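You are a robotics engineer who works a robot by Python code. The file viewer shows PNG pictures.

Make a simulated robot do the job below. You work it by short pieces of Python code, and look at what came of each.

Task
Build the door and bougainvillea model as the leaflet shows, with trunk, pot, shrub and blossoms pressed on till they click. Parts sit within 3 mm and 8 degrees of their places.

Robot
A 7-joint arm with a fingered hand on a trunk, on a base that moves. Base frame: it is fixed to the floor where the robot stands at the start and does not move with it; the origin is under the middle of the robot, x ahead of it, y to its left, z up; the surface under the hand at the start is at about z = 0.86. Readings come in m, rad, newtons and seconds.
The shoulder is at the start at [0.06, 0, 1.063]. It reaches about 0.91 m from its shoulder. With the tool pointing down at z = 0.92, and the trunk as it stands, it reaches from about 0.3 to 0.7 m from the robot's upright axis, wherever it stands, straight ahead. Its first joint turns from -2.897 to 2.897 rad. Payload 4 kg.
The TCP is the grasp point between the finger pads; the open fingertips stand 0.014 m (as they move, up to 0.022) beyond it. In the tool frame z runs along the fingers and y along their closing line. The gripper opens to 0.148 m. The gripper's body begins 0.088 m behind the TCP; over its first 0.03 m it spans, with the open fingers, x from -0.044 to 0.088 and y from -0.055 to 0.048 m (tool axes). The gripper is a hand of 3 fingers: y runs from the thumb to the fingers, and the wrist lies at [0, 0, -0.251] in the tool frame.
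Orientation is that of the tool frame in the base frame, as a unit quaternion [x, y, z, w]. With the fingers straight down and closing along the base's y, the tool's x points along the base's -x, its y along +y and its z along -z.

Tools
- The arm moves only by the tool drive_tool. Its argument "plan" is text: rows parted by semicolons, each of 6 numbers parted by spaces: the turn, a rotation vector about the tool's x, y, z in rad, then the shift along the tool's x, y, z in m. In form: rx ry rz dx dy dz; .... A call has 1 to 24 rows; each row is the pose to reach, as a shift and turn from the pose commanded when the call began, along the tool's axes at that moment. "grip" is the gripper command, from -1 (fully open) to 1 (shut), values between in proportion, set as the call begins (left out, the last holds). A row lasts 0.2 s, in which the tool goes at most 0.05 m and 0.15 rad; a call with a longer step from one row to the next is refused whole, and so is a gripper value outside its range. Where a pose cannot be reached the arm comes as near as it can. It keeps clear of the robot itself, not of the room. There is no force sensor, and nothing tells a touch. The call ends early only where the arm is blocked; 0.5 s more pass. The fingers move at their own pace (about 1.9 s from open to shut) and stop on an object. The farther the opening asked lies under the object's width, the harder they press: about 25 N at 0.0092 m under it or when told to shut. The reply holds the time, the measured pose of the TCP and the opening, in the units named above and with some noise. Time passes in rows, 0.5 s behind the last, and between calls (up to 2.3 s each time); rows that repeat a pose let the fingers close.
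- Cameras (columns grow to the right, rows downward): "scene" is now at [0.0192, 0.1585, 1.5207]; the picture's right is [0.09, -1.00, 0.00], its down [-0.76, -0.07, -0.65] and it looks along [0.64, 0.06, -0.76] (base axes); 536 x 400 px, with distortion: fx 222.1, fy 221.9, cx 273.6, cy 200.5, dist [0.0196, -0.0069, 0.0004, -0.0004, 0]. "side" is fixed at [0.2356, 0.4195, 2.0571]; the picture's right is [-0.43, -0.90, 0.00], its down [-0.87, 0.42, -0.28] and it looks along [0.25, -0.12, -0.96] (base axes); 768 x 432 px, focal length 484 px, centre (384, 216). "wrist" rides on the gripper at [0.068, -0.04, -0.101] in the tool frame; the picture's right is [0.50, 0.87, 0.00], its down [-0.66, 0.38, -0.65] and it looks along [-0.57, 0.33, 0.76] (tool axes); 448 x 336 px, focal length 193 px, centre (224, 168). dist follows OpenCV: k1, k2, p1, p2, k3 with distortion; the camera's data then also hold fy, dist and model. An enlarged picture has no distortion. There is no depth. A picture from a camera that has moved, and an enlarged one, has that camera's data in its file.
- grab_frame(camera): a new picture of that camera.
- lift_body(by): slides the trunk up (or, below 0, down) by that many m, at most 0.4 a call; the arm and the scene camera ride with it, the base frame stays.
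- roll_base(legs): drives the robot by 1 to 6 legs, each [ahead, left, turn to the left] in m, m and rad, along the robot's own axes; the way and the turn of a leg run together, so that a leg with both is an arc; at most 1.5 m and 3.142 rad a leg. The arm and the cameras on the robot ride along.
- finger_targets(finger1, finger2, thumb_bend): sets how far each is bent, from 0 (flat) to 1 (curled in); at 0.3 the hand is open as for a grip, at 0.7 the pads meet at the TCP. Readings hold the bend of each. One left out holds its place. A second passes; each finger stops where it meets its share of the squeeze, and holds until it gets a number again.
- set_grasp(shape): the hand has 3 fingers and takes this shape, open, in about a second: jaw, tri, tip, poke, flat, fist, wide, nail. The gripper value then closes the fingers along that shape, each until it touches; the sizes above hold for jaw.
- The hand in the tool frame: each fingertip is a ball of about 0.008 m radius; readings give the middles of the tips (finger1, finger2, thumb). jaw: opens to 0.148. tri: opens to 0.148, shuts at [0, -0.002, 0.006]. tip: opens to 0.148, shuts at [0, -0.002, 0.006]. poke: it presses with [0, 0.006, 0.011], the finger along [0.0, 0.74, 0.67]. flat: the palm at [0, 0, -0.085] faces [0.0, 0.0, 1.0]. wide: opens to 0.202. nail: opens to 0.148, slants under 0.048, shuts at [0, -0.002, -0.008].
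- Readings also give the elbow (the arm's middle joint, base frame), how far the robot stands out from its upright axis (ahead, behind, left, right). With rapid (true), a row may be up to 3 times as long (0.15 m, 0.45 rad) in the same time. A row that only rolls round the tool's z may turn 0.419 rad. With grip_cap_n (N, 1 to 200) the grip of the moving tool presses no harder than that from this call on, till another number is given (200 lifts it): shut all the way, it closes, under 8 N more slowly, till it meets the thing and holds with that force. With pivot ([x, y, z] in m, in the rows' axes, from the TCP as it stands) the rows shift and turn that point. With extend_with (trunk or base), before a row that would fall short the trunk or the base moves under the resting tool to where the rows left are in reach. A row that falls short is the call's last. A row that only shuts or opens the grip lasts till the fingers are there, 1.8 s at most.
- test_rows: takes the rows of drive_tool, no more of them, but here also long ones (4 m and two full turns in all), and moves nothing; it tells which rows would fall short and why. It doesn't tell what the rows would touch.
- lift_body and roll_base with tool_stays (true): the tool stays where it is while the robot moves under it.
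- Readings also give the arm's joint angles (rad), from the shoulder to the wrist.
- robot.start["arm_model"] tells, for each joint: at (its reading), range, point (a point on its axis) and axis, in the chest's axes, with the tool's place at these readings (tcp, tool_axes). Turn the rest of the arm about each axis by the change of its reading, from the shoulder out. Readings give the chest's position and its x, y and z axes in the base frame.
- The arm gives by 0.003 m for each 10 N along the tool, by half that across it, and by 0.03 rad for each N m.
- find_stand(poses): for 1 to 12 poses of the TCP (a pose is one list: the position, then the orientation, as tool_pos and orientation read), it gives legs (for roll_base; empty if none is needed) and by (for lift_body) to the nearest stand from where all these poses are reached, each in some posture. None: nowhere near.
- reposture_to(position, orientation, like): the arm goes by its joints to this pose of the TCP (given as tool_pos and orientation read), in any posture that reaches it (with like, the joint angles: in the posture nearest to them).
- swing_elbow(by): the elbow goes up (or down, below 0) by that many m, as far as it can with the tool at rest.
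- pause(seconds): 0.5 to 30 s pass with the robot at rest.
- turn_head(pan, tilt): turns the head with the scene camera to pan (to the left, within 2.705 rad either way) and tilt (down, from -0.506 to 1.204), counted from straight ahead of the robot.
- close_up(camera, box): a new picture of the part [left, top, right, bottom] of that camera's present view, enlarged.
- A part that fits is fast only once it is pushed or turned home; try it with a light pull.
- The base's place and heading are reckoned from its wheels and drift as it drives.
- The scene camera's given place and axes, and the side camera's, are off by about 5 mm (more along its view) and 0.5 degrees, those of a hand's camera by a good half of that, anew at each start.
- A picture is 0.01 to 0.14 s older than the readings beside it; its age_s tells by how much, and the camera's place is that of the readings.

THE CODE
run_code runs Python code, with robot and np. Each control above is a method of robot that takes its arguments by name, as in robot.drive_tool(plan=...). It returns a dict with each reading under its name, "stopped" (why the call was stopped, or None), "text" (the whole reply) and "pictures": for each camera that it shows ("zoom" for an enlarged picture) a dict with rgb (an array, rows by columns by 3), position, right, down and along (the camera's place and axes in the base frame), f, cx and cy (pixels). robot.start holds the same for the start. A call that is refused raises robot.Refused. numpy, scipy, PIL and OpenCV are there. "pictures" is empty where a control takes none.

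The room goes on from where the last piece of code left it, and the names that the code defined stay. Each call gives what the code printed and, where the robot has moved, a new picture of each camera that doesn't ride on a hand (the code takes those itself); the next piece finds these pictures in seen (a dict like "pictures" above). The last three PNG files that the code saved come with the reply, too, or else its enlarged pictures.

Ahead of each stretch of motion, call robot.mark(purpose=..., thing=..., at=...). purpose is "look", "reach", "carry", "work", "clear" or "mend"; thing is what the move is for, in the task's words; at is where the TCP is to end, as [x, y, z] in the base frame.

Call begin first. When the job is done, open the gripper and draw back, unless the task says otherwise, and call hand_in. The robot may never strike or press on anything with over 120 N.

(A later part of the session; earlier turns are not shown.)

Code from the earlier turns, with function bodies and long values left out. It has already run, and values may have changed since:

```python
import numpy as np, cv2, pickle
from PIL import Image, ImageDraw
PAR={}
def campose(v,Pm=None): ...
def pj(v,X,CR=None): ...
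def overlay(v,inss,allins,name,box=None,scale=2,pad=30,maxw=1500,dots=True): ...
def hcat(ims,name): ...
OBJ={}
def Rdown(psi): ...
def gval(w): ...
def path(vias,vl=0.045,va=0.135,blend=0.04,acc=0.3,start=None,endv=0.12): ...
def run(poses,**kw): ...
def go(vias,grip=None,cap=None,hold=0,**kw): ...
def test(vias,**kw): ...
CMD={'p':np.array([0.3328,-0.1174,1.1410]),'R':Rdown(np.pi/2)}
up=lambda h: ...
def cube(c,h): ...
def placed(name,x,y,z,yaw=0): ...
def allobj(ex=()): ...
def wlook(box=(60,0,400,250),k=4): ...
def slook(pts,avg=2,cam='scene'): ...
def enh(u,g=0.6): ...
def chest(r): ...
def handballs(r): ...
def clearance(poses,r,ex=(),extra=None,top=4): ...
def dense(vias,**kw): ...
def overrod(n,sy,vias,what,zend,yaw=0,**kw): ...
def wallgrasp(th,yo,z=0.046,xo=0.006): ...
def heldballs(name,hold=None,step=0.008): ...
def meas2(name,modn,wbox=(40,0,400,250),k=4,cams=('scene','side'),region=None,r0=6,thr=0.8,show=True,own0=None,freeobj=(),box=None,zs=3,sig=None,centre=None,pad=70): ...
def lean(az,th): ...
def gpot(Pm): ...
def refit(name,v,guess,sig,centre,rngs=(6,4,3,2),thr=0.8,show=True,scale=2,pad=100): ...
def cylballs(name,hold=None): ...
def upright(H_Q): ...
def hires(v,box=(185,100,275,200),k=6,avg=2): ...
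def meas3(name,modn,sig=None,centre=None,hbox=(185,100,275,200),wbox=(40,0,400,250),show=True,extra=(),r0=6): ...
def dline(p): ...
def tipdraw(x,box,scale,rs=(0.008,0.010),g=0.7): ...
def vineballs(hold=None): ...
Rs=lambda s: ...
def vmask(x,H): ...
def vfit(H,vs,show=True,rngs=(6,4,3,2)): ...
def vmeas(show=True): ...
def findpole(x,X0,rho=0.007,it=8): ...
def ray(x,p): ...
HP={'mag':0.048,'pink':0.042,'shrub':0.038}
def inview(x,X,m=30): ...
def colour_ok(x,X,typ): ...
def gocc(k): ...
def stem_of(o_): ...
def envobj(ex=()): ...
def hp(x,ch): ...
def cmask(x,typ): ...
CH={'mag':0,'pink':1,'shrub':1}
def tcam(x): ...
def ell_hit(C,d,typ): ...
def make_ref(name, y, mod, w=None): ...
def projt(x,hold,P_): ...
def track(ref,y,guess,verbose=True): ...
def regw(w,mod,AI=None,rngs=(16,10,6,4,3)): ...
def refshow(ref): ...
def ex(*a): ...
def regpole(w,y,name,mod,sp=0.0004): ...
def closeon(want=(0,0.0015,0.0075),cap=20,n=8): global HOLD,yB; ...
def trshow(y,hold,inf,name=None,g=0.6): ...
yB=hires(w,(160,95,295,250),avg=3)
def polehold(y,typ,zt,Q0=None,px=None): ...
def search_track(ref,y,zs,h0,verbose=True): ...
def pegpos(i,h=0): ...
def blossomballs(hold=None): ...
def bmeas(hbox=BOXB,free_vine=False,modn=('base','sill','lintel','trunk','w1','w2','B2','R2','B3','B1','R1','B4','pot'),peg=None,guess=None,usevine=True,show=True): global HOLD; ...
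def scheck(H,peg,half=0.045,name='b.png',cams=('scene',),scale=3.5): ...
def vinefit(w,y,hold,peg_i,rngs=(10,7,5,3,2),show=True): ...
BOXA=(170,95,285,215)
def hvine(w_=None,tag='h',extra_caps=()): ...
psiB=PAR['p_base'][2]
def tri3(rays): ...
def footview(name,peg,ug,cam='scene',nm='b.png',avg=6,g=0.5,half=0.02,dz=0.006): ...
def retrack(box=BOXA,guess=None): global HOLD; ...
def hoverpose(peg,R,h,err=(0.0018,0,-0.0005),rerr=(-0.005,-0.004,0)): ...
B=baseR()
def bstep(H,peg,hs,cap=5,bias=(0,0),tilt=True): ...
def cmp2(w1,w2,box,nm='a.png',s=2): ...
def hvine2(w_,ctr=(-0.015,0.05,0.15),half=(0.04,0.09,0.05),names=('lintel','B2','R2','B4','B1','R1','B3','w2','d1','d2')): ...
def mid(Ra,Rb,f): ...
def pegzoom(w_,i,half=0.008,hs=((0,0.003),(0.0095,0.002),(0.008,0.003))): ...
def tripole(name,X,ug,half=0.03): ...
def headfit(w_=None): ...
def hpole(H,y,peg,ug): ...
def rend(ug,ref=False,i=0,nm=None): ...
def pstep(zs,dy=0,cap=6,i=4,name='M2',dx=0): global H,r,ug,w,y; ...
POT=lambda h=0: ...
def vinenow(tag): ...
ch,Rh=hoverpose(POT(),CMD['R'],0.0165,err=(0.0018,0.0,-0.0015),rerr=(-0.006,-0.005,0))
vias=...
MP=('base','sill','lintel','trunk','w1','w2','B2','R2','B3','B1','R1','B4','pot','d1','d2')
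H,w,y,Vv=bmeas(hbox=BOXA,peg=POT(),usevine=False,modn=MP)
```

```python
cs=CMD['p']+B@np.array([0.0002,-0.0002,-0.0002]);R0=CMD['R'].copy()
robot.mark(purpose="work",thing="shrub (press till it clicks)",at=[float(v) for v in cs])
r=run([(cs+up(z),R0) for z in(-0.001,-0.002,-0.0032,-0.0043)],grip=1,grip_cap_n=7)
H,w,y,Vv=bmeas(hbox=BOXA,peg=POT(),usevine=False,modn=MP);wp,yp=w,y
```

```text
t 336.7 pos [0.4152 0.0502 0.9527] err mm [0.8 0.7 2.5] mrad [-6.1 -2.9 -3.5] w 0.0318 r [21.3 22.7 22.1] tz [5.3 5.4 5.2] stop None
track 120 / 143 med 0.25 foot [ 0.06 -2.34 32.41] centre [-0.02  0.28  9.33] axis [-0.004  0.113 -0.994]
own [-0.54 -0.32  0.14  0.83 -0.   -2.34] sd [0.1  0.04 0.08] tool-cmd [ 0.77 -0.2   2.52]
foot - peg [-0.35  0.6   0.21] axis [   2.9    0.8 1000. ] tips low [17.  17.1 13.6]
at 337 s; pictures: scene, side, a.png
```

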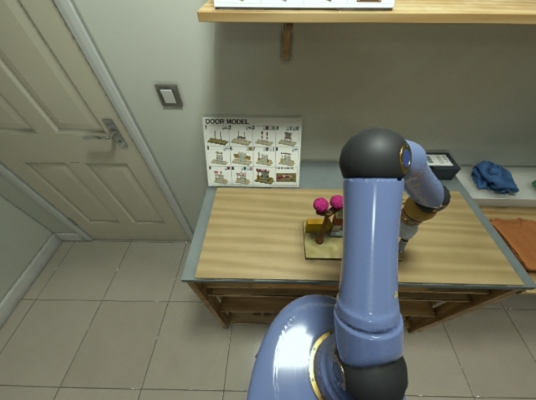

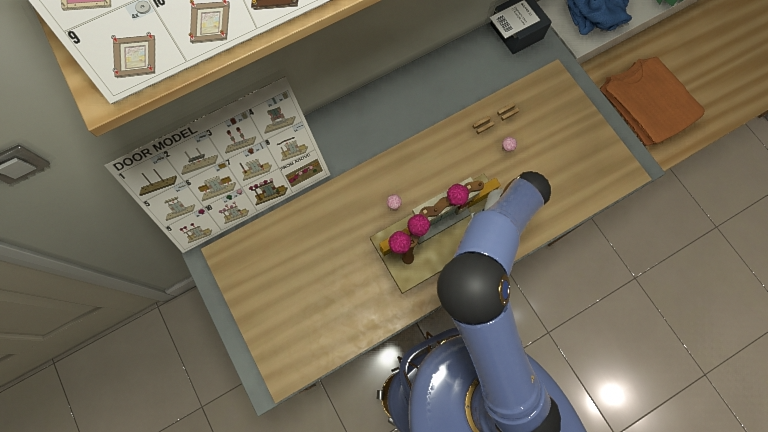

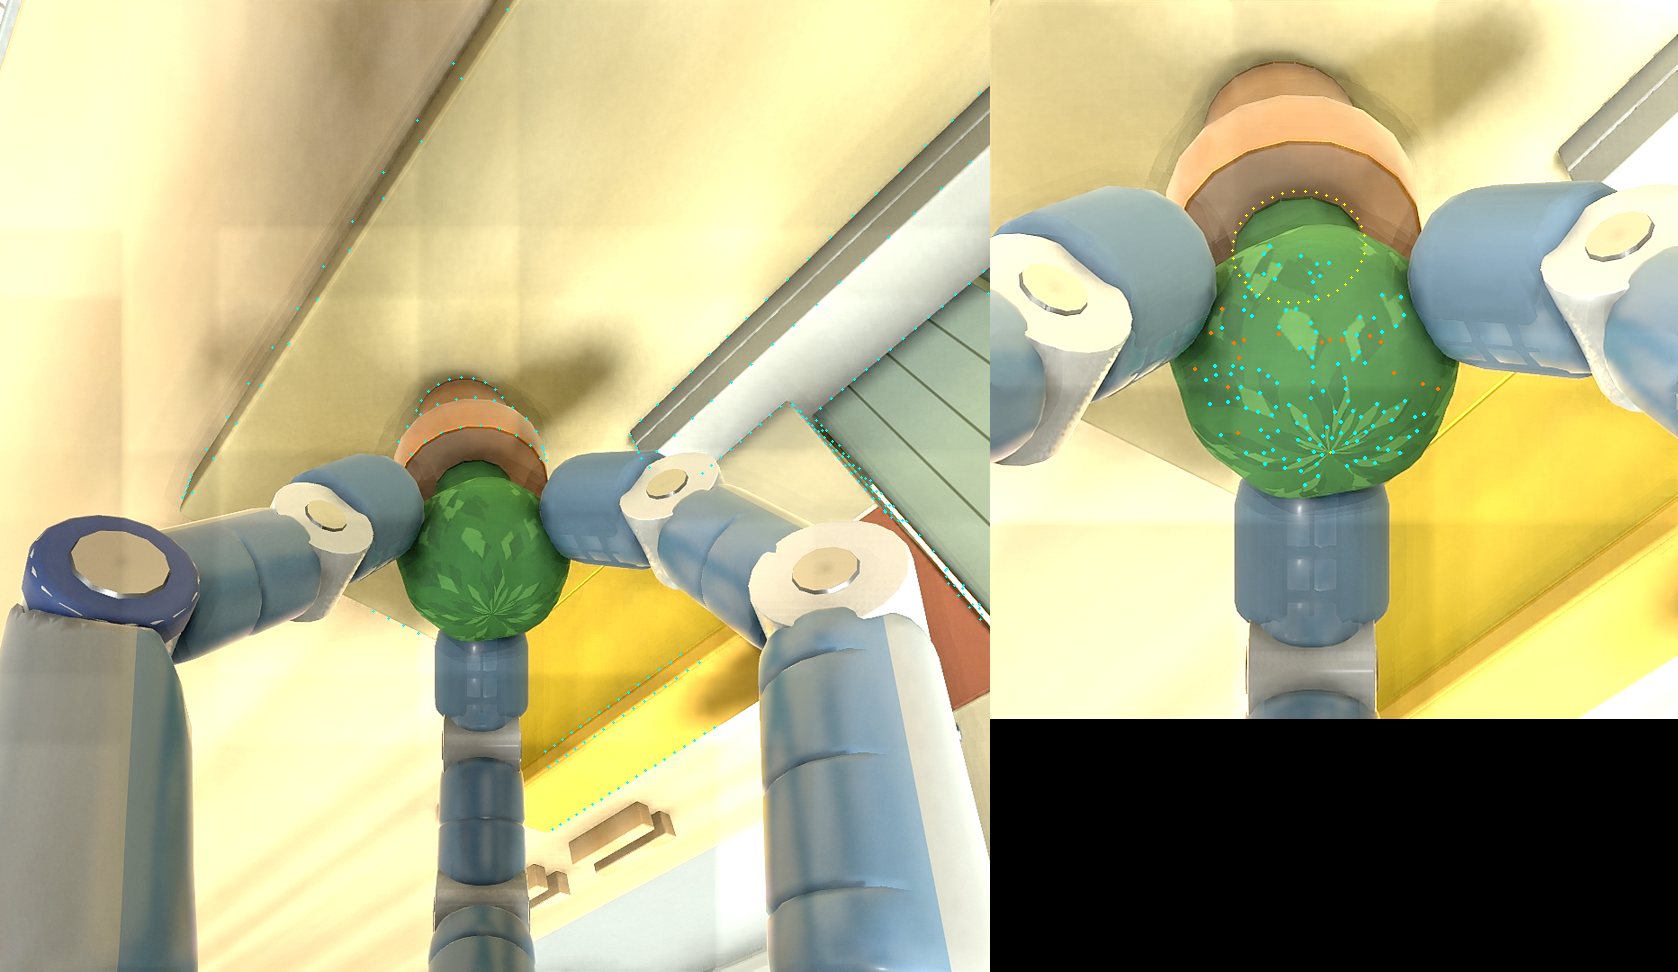

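```python
robot.mark(purpose="work",thing="shrub (light pull)",at=[float(v) for v in cs+up(0.003)])
r=run([(cs+up(z),R0) for z in(-0.0015,0.0005,0.002,0.003)],grip=1,grip_cap_n=3)
H,w,y,Vv=bmeas(hbox=BOXA,peg=POT(),usevine=False,modn=MP)
```

```text
t 337.8 pos [0.4156 0.0499 0.957 ] err mm [ 1.3  0.4 -0.5] mrad [-6.1 -2.9 -3.5] w 0.0295 r [22.  22.7 22. ] tz [5.7 5.4 6.3] stop None
track 115 / 143 med 0.31 foot [ 0.06 -2.88 36.11] centre [-0.02 -0.26 13.02] axis [-0.004  0.113 -0.994]
own [ 0.64 -0.13 -0.94  0.41 -0.36 -0.84] sd [0.1  0.04 0.07] tool-cmd [ 0.93 -0.18 -1.1 ]
foot - peg [-0.32  0.59  0.16] axis [   2.6    0.5 1000. ] tips low [20.3 20.8 16.2]
at 338 s; pictures: scene, side, a.png
```

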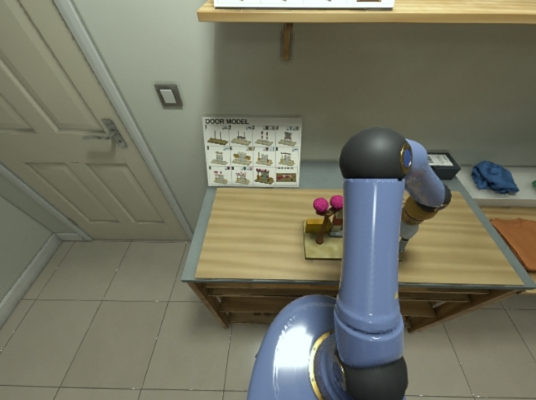

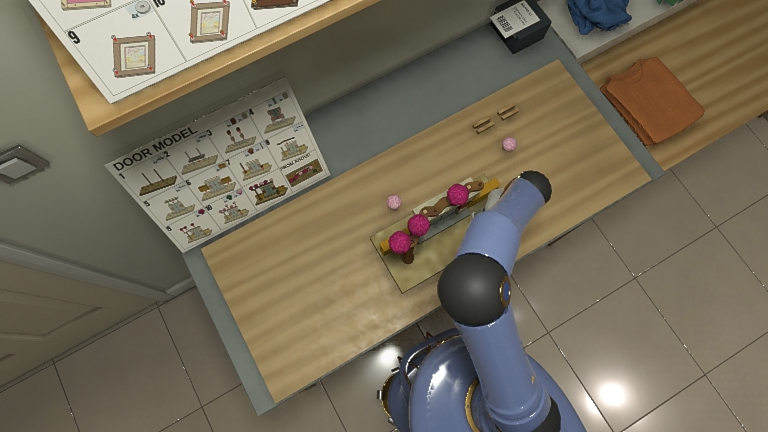

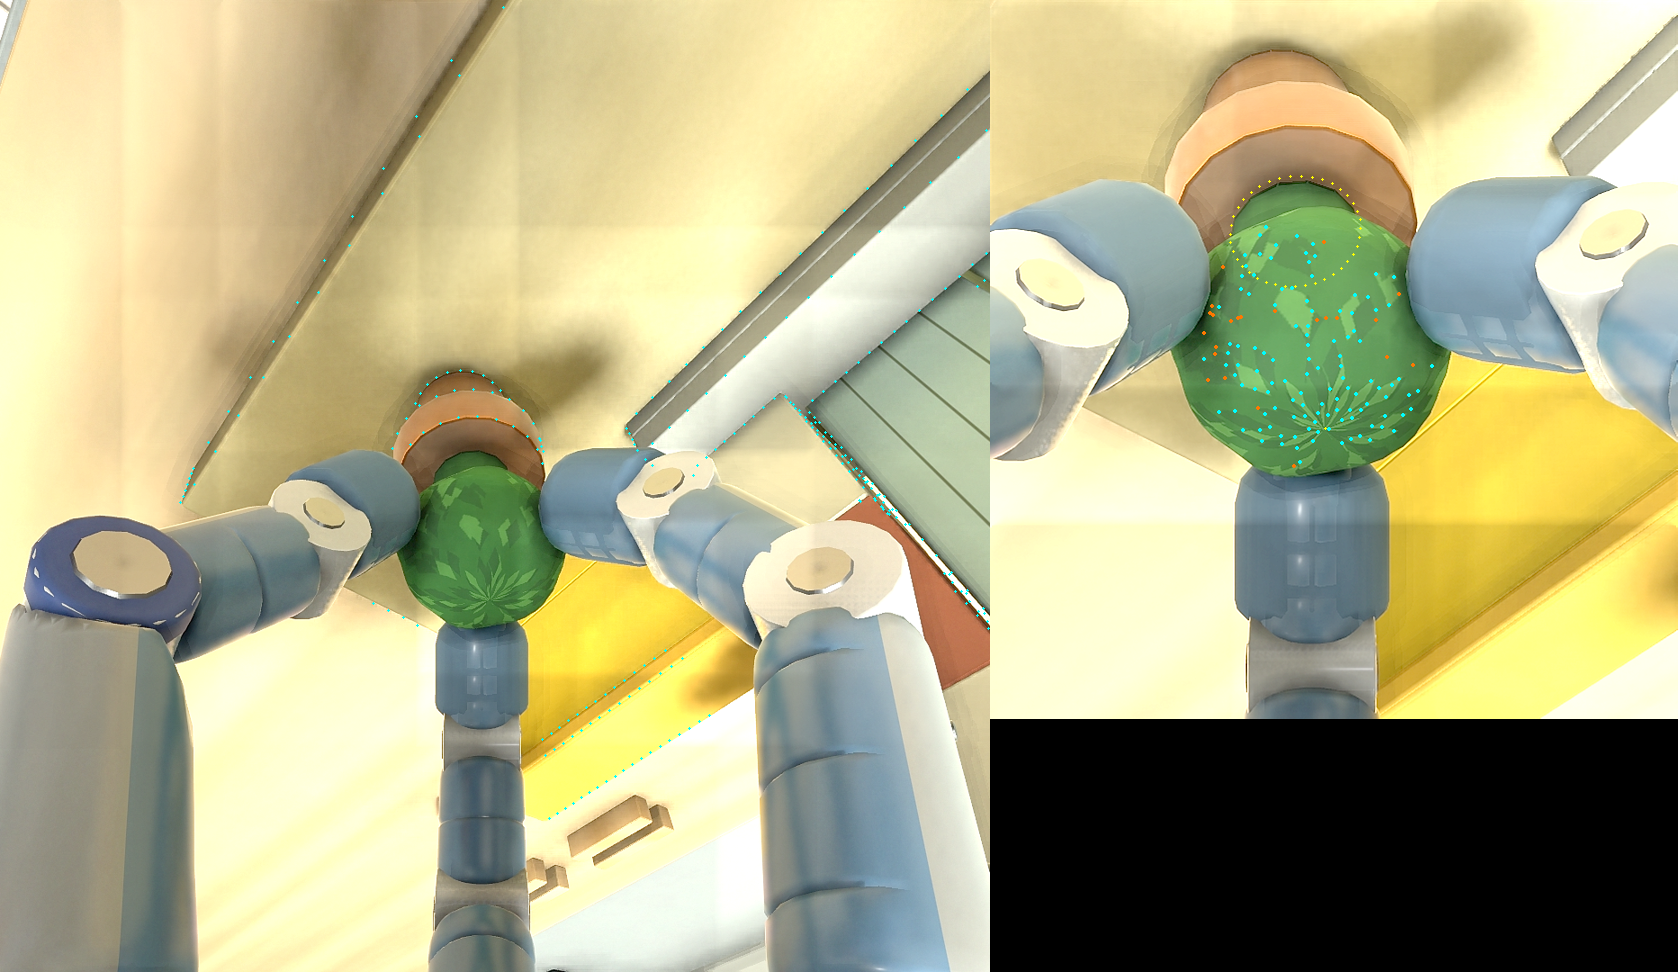

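```python
placed('G',-0.065,-0.1001,0.032)
c0=cs+up(0.003)
c1=c0+np.array([-0.003,-0.002,0.032])
tK=OBJ['K2']['pose'](PAR)[0]
for ps in(-10,-20,-28):
    R3=Rdown(psiB+np.radians(ps))
    tc=pegpos(0,0.0248+0.0105)
    clearance([(tc+up(h),R3) for h in(0,0.005,0.01,0.02,0.03)],0.034,ex=('vinesolid','K2','vine'))
R3=Rdown(psiB+np.radians(-15))
gp=tK+up(0.0248+0.011)+np.array([-0.0015,0.0,0.0015])
vias=[(c1,R0),(np.array([0.435,-0.04,1.02]),mid(R0,R3,0.3)),(np.array([0.52,-0.10,1.015]),mid(R0,R3,0.8)),(gp+up(0.06),R3),(gp,R3)]
clearance(dense(vias),0.036,ex=('vinesolid',),top=7);test(vias)
print(gp,[ (n,np.round(OBJ[n]['pose'](PAR)[0],3)) for n in('w2',)])
```

```text
clearance mm: [(8.0, 'M3', 0), (21.7, 'base', 0), (29.5, 'lintel', 0), (49.4, 'B4', 0)]
clearance mm: [(13.3, 'M3', 0), (23.2, 'base', 0), (29.5, 'lintel', 0), (49.6, 'B4', 0)]
clearance mm: [(17.4, 'M3', 0), (24.5, 'base', 0), (29.5, 'lintel', 0), (49.9, 'B4', 0)]
clearance mm: [(5.9, 'K2', 44), (9.7, 'G', 0), (13.7, 'lintel', 7), (21.9, 'B4', 6), (23.6, 'vine', 7), (23.8, 'w2', 0), (29.4, 'R1', 0)]
every row is in reach
fingertips at the last pose, as now bent (base frame): [[0.593, -0.098, 0.899], [0.587, -0.136, 0.901], [0.558, -0.11, 0.899]]
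[ 0.5767 -0.1105  0.9035] [('w2', array([0.483, 0.034, 0.888]))]
at 338 s; pictures: scene, side
```

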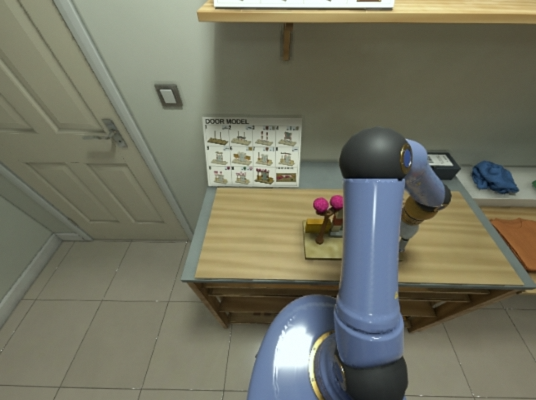

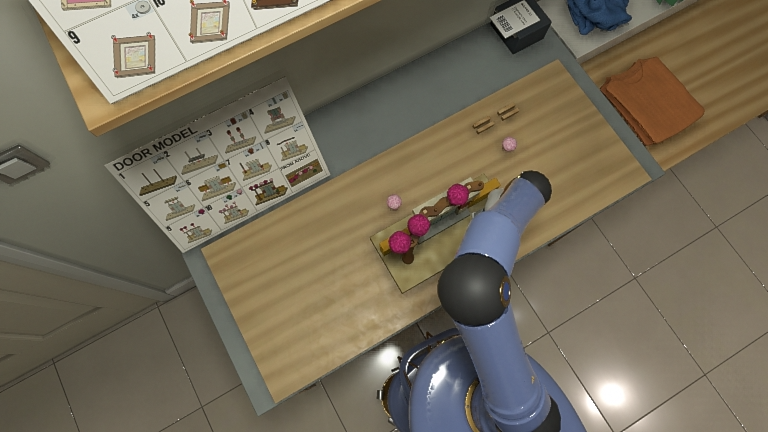

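```python
R3=Rdown(psiB+np.radians(-20))
robot.mark(purpose="clear",thing="shrub",at=[float(v) for v in c1])
r=run([(c0,R0)]+path([(c1,R0)]),grip=gval(0.06),grip_cap_n=30)
vias=[(np.array([0.435,-0.04,1.02]),mid(R0,R3,0.3)),(np.array([0.52,-0.10,1.015]),mid(R0,R3,0.8)),(gp+up(0.06),R3),(gp,R3)]
o=clearance(dense(vias),0.038,ex=('vinesolid',),top=7)
assert o[0][0]>5
robot.mark(purpose="reach",thing="pink blossom",at=[float(v) for v in gp])
r=go(vias)
w=wlook((40,0,400,260),k=4); yA=hires(w,BOXA,avg=3)
hcat([overlay(dict(w,rgb=enh(w,0.9)),envobj()+[OBJ['K2']],allobj(),None,box=[0,0,1440,1040],scale=0.75,maxw=1200),Image.fromarray(yA['rgb'])],'a.png')
```

```text
t 340.0 pos [0.4119 0.0493 0.988 ] err mm [ 0.6  1.8 -1.5] mrad [-6.1 -2.9 -3.5] w 0.0596 r [38.8 38.4 37.9] tz [6.4 5.6 6.2] stop None
clearance mm: [(7.6, 'K2', 40), (12.6, 'lintel', 4), (20.9, 'B4', 3), (22.5, 'vine', 4), (26.6, 'G', 1), (30.2, 'R1', 1), (32.5, 'base', 3)]
t 342.6 pos [ 0.5779 -0.1114  0.9053] err mm [ 1.2 -0.9  1.8] mrad [-7.6 -3.3 -4.5] w 0.0594 r [38.8 38.4 37.9] tz [6.4 5.6 6.2] stop None
at 343 s; pictures: scene, side, a.png
```

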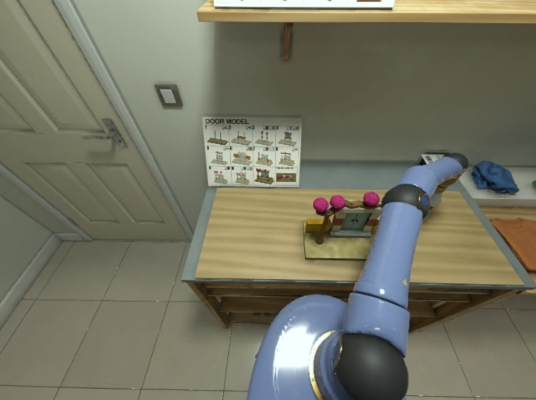

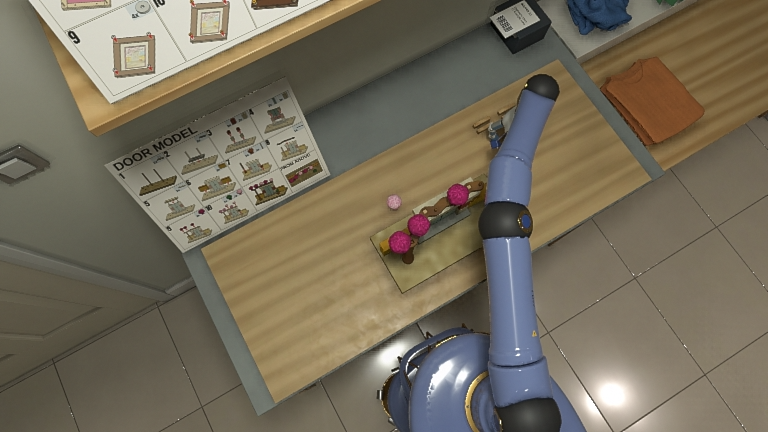

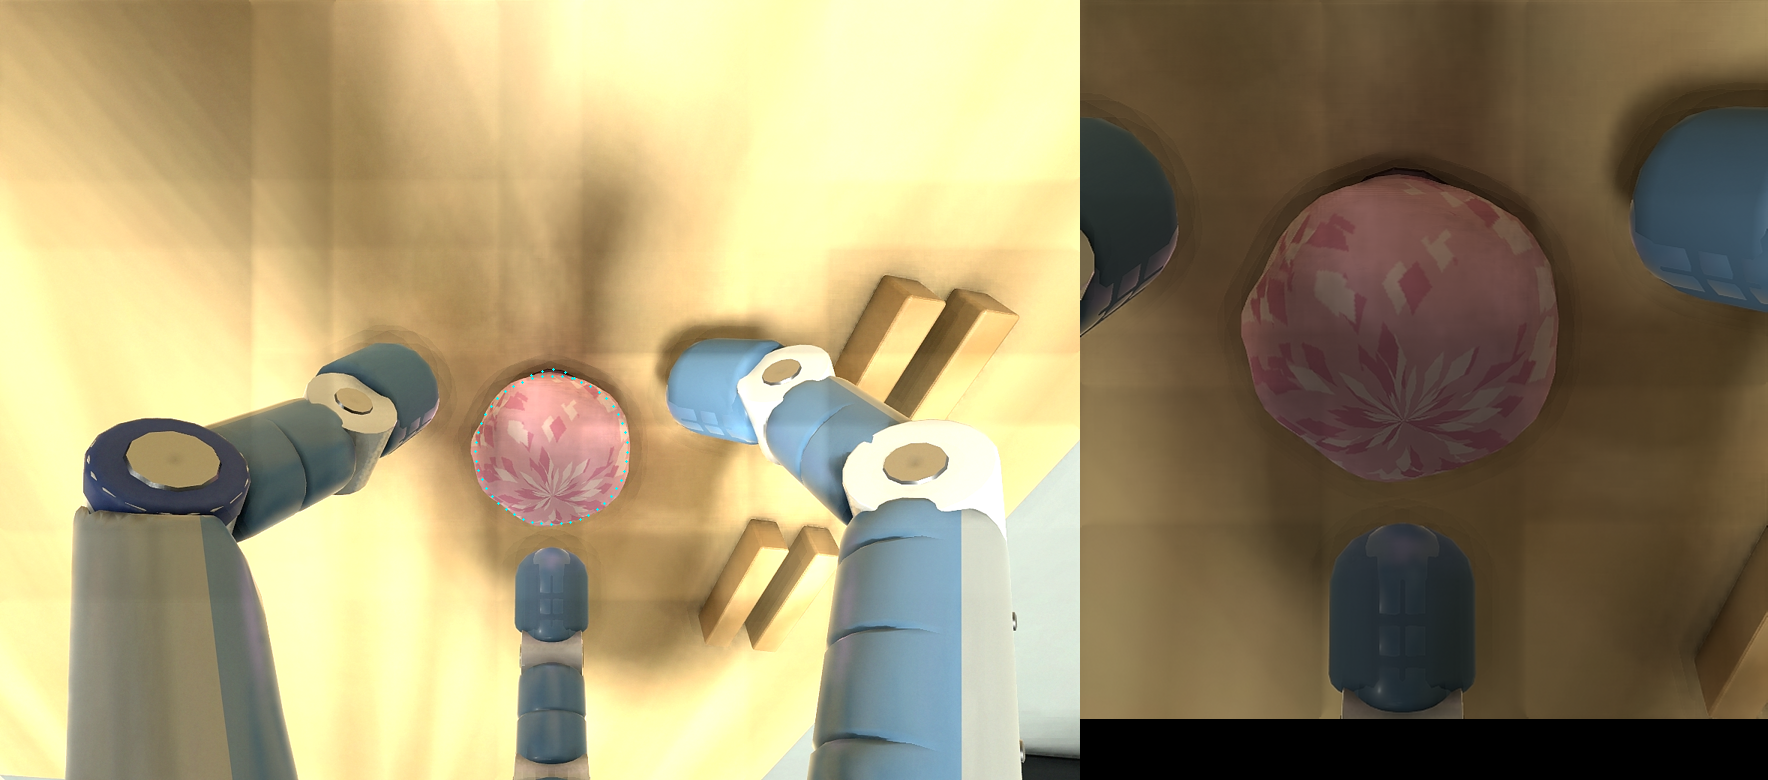

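```python
PAR['d_pink'][:]=[0.019,0.0168,0.0248];HP['pink']=0.0426
regpole(w,yA,'K2',None); REF=make_ref('K2',yA,None); HOLD=REF['hold']
print(np.round(HOLD[0]*1e3,2),np.round((HOLD[0]+HOLD[1]@up(0.0248))*1e3,2),len(REF['P']),CH)
hh,inf=track(REF,yA,HOLD)
hcat([trshow(yA,HOLD,inf),overlay(dict(yA,rgb=enh(yA,0.8),caps=[]),[OBJ['K2']],[OBJ['K2']],None,box=[0,0,690,720],scale=1,maxw=1200)],'a.png')
```

```text
pole only [-0.23 -1.18  0.77  0.01  0.   -0.  ] prior [-0.44 -0.54  0.51]
tool-cmd [ 1.86 -1.    1.55]
pole score 0.13 off [-0.06  0.24  0.  ]
[ 1.33 -1.07 38.83] [ 1.17 -0.86 14.03] 159 {'mag': 0, 'pink': 1, 'shrub': 1}
track 159 / 159 med 0.0 foot [ 1.33 -1.07 38.83] centre [ 1.17 -0.86 14.03] axis [-0.006  0.008 -1.   ]
at 343 s; pictures: a.png
```

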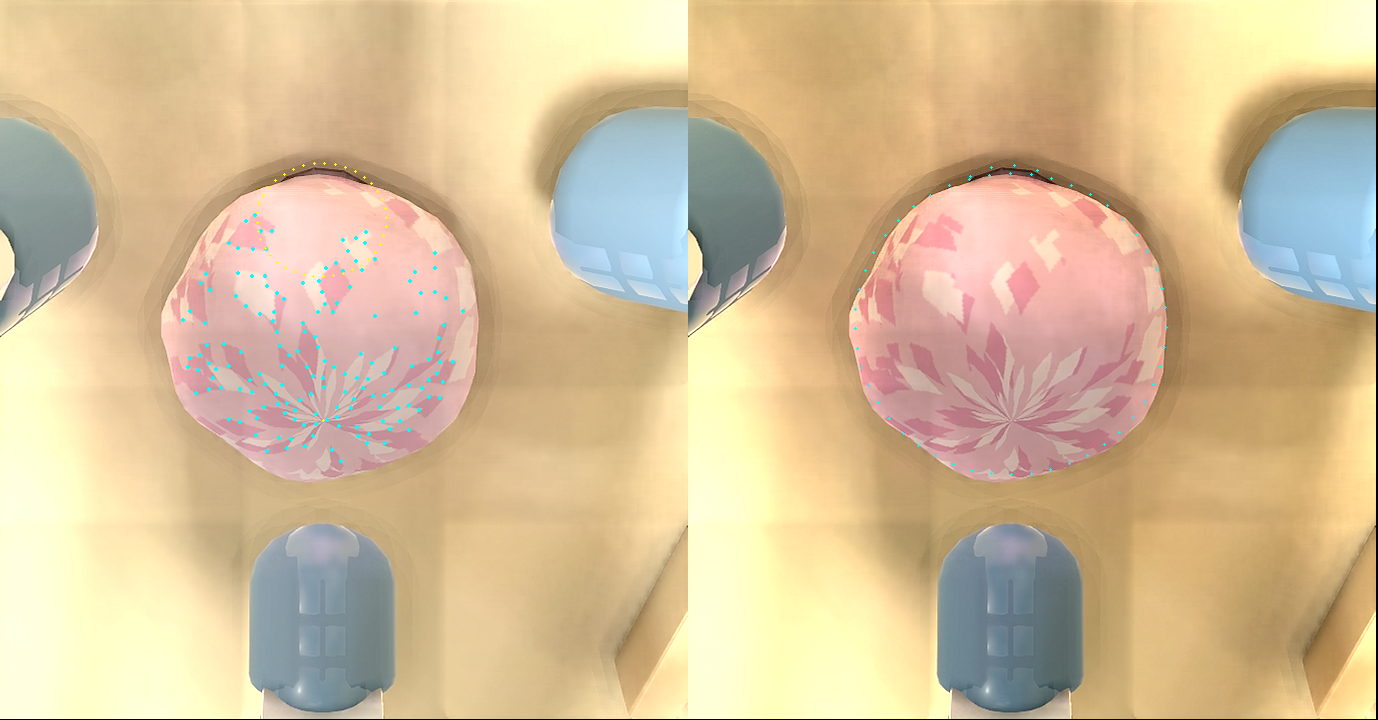

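```python
inf=closeon(want=(0.0003,0.0,0.0108),cap=5,n=6)
trshow(yB,HOLD,inf).save('a.png')
ch,Rh=hoverpose(pegpos(0),CMD['R'],0.016,err=(0.0012,0.0,-0.0005),rerr=(-0.006,-0.004,0))
c=CMD['p'].copy();R=CMD['R'].copy()
vias=[(c+np.array([0,0,0.012]),R),(c+np.array([-0.015,0.02,0.13]),R),(ch+np.array([0.03,-0.05,0.012]),Rh),(ch+np.array([0.003,-0.005,0.011]),Rh),(ch,Rh)]
clearance(dense(vias),0.025,ex=('vinesolid','K2'),extra=blossomballs());print(ch);test(vias)
```

```text
t 344.3 pos [ 0.5759 -0.1093  0.9026] err mm [-0.2  0.1  2.3] mrad [-9.2 -4.5 -1.7] w 0.0317 r [23.6 25.8 24.4] tz [6.1 6.3 5.7] stop None
track 145 / 159 med 0.16 foot [-0.42  0.05 36.  ] centre [-0.52  0.21 11.2 ] axis [-0.004  0.006 -1.   ]
clearance mm: [(8.7, 'vine', 43), (16.3, 'M3', 43), (23.4, 'base', 43), (26.9, 'lintel', 43)]
[0.4708 0.0754 1.1153]
every row is in reach
fingertips at the last pose, as now bent (base frame): [[0.492, 0.09, 1.109], [0.481, 0.049, 1.11], [0.451, 0.08, 1.109]]
at 344 s; pictures: scene, side, a.png
```

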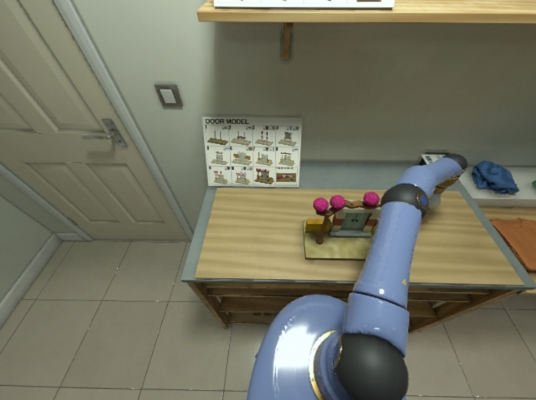

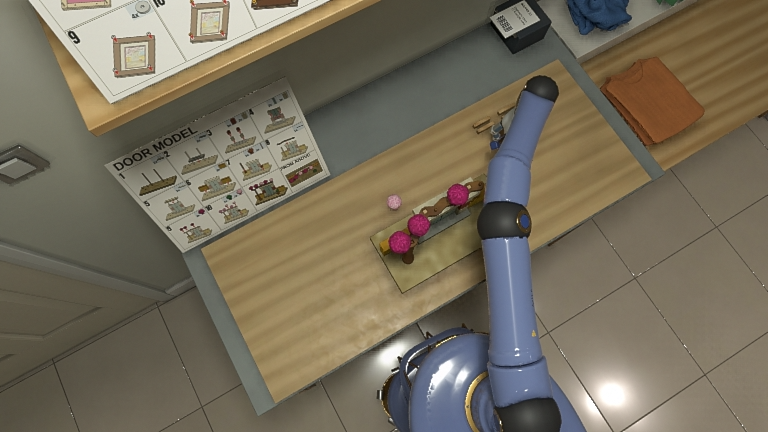

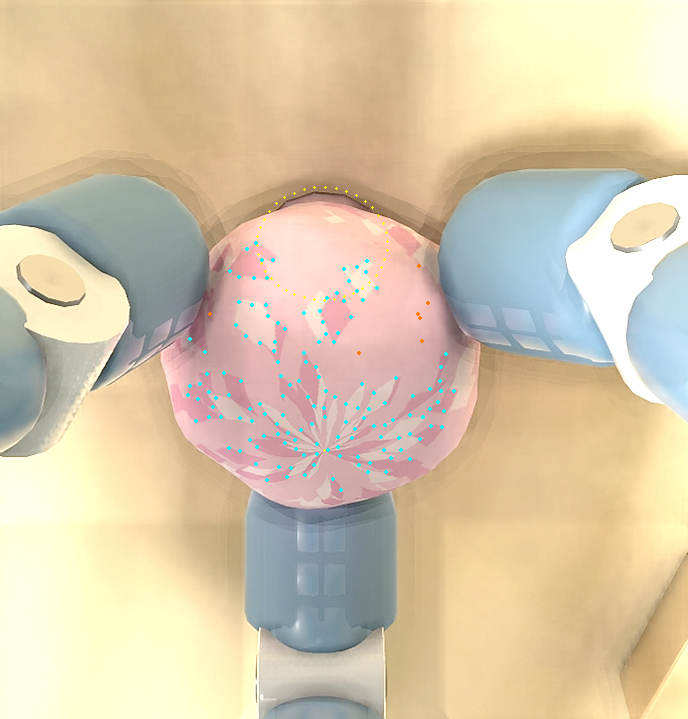

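```python
robot.mark(purpose="carry",thing="pink blossom",at=[float(v) for v in ch-up(0.016)])
r=go(vias,grip=1,cap=5)
H,w,y,Vv=bmeas(hbox=BOXA,peg=pegpos(0))
Vv,pg_=vinefit(w,y,HOLD,0,show=False)
scheck(H,pegpos(0),scale=2.5)
```

```text
t 347.0 pos [0.471  0.0765 1.116 ] err mm [0.2 1.  0.7] mrad [-9.7 -3.4 -1.7] w 0.032 r [23.6 25.8 24.4] tz [6.1 6.3 5.7] stop None
track 136 / 159 med 0.19 foot [-0.14  0.67 36.22] centre [-0.34  0.43 11.42] axis [-0.008 -0.01  -1.   ]
own [ 0.19 -0.83  1.01 -0.47  1.86  0.36] sd [0.13 0.21 0.39] tool-cmd [0.53 0.27 0.42]
foot - peg [ 0.06  0.2  16.71] axis [-17.4   6.3 999.8] tips low [35.3 35.4 35.5]
W320/vine 23/23 med0.24
vine [  0.25  -0.55 164.75] [ 3.2  0.3 -1.5] foot - peg [ 0.07  0.37 17.09]
at 347 s; pictures: scene, side, a.png, b.png
```

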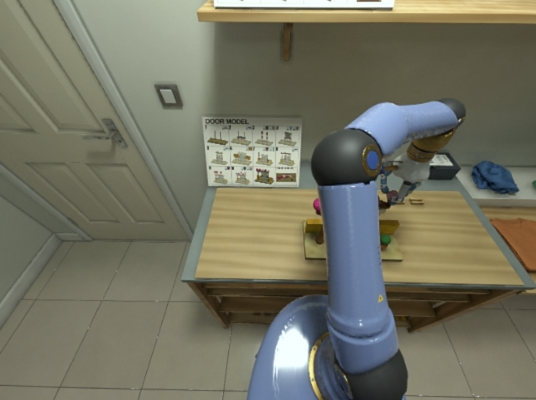

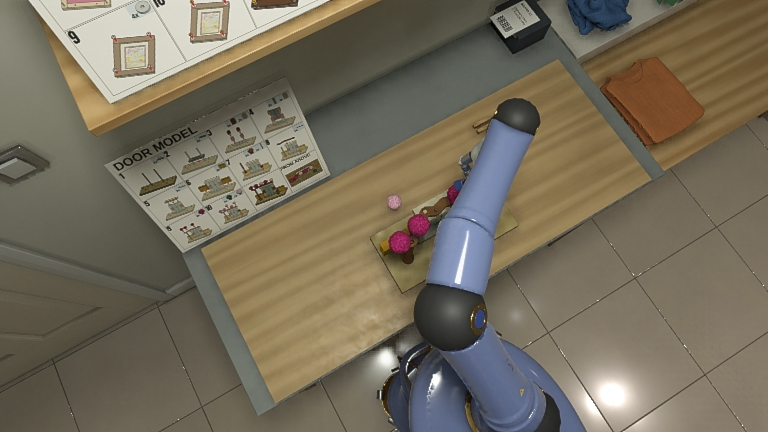

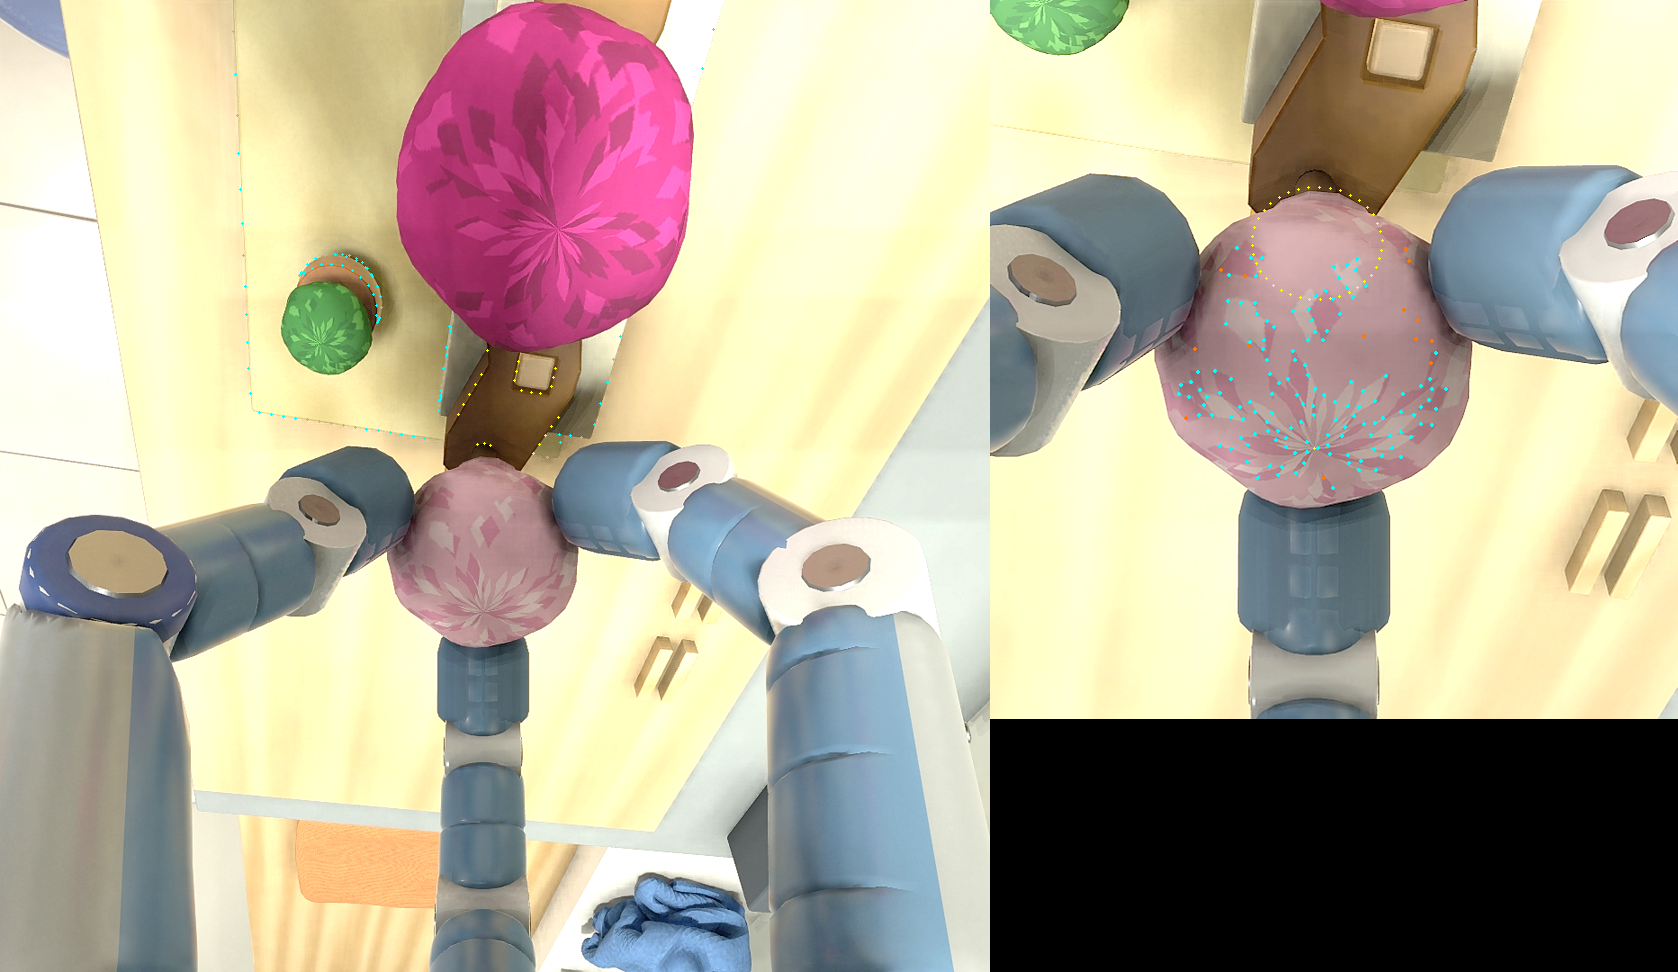

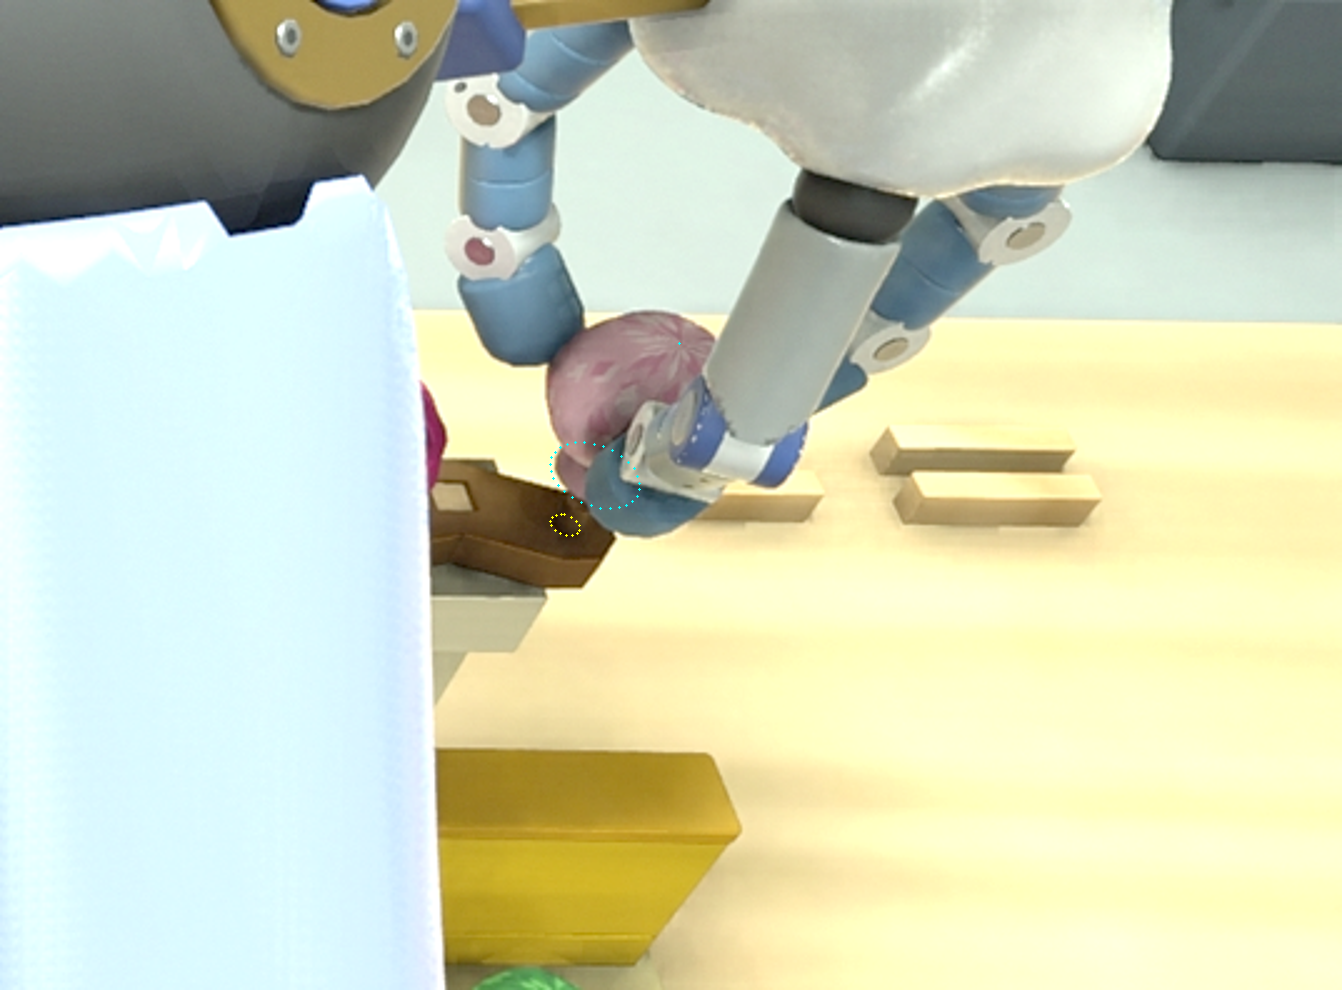

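```python
r=bstep(H,pegpos(0),[0.0135,0.011,0.009,0.007],bias=(0,0.0001))
H,w,y,Vv=bmeas(hbox=BOXA,peg=pegpos(0))
Vv,pg_=vinefit(w,y,HOLD,0,show=False)
```

```text
t 348.3 pos [0.4711 0.0763 1.1059] err mm [-0.3  1.1  0.3] mrad [-6.5 -2.4 -1.6] w 0.0323 r [23.6 25.8 24.4] tz [6.1 6.3 5.7] stop None
track 135 / 159 med 0.18 foot [-0.39  0.84 36.24] centre [-0.48  0.53 11.44] axis [-0.004 -0.013 -1.   ]
own [ 1.49  0.05  0.4   0.92 -1.12  0.72] sd [0.13 0.22 0.4 ] tool-cmd [0.48 0.6  0.56]
foot - peg [0.04 0.21 7.13] axis [  -1.    3. 1000.] tips low [25.5 25.6 26.4]
W324/vine 17/17 med0.32
vine [  0.3   -0.46 164.86] [ 2.7  0.1 -1.4] foot - peg [-0.01  0.29  7.36]
at 348 s; pictures: scene, side, a.png
```

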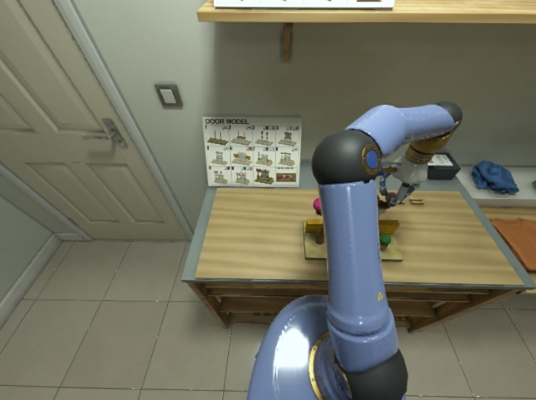

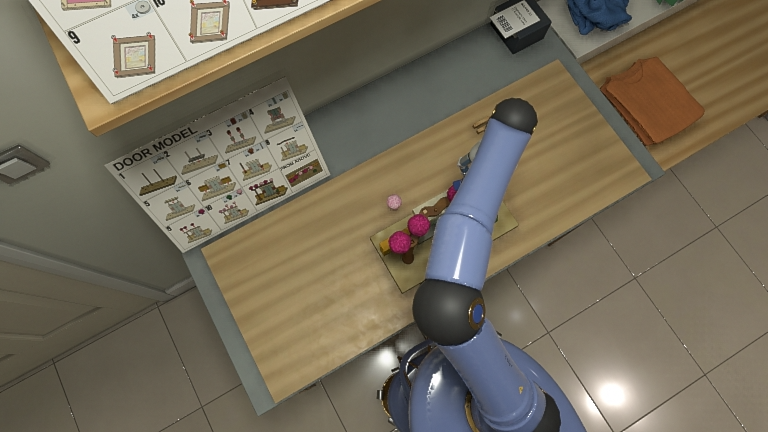

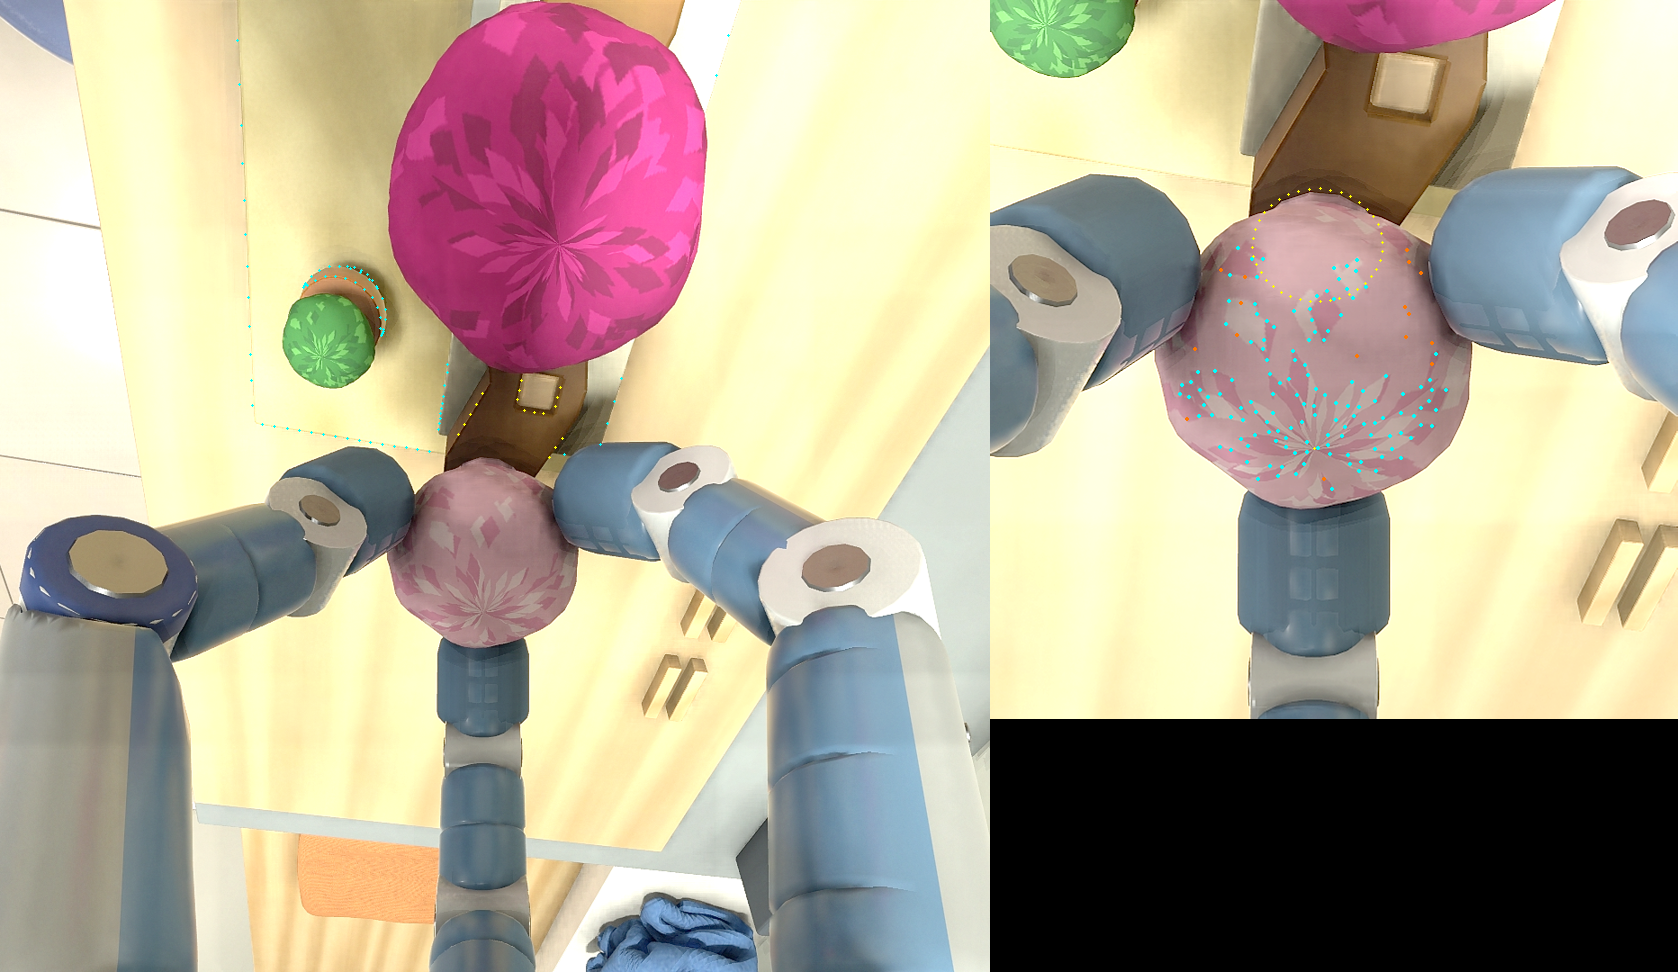

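```python
cs=CMD['p']+np.array([0,-0.0001,-0.0072]);R0=CMD['R'].copy()
robot.mark(purpose="work",thing="pink blossom (press till it clicks)",at=[float(v) for v in cs])
r=run([(cs+up(z),R0) for z in(0.0048,0.0024,0.0005,-0.001,-0.0022,-0.0033)],grip=1,grip_cap_n=6)
H,w,y,Vv=bmeas(hbox=BOXA,peg=pegpos(0));wp,yp=w,y
Vv,pg_=vinefit(w,y,HOLD,0,show=False)
def sideM(names=(('M2',4),('M1',3))):
    for n,i in names:
        X=OBJ[n]['pose'](PAR)[0]+up(HP['mag']);q=slook(cube(X-up(0.015),0.03),cam='side',avg=4);p,sc,s=findpole(q,X);C,d=ray(q,p);e=(X-C)-((X-C)@d)*d;print(n,'side off',np.round(-e*1e3,2),round(sc,2))
sideM()
def hcrop(ctr,half=0.03,sz=800):
    v=slook(cube(ctr,half),avg=5);c=pj(v,np.array([ctr]))[0];C,Rc=campose(v);s=v['f']/((ctr-C)@Rc[:,2])*half;bx=[int(c[0]-s),int(c[1]-s),int(c[0]+s),int(c[1]+s)]
    return Image.fromarray(enh(v,0.6)).crop(bx).resize((sz,sz),Image.BICUBIC)
imP=hcrop(pegpos(0,0.0));imP.save('b.png')
```

```text
t 349.8 pos [0.4719 0.0768 1.0979] err mm [0.5 1.7 2.8] mrad [-10.1  -7.6  -4.4] w 0.0333 r [23.6 25.8 23.4] tz [6.1 6.3 4.8] stop None
track 136 / 159 med 0.22 foot [-0.13  0.66 35.08] centre [-0.36  0.5  10.28] axis [-0.009 -0.007 -1.   ]
own [-0.75 -0.44  0.07 -2.56 -1.09  1.46] sd [0.12 0.28 0.41] tool-cmd [0.48 1.   2.58]
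foot - peg [ 0.03  0.69 -0.2 ] axis [   1.7   -0.6 1000. ] tips low [17.  17.2 18.8]
W326/vine 12/12 med0.18
vine [  0.99   1.27 165.  ] [ 1.3 -0.1 -2.2] foot - peg [-0.64 -0.99 -0.22]
M2 side off [-0.78 -0.77 -0.05] 0.15
M1 side off [-0.37 -0.65  0.05] 0.17
at 350 s; pictures: scene, side, a.png, b.png
```

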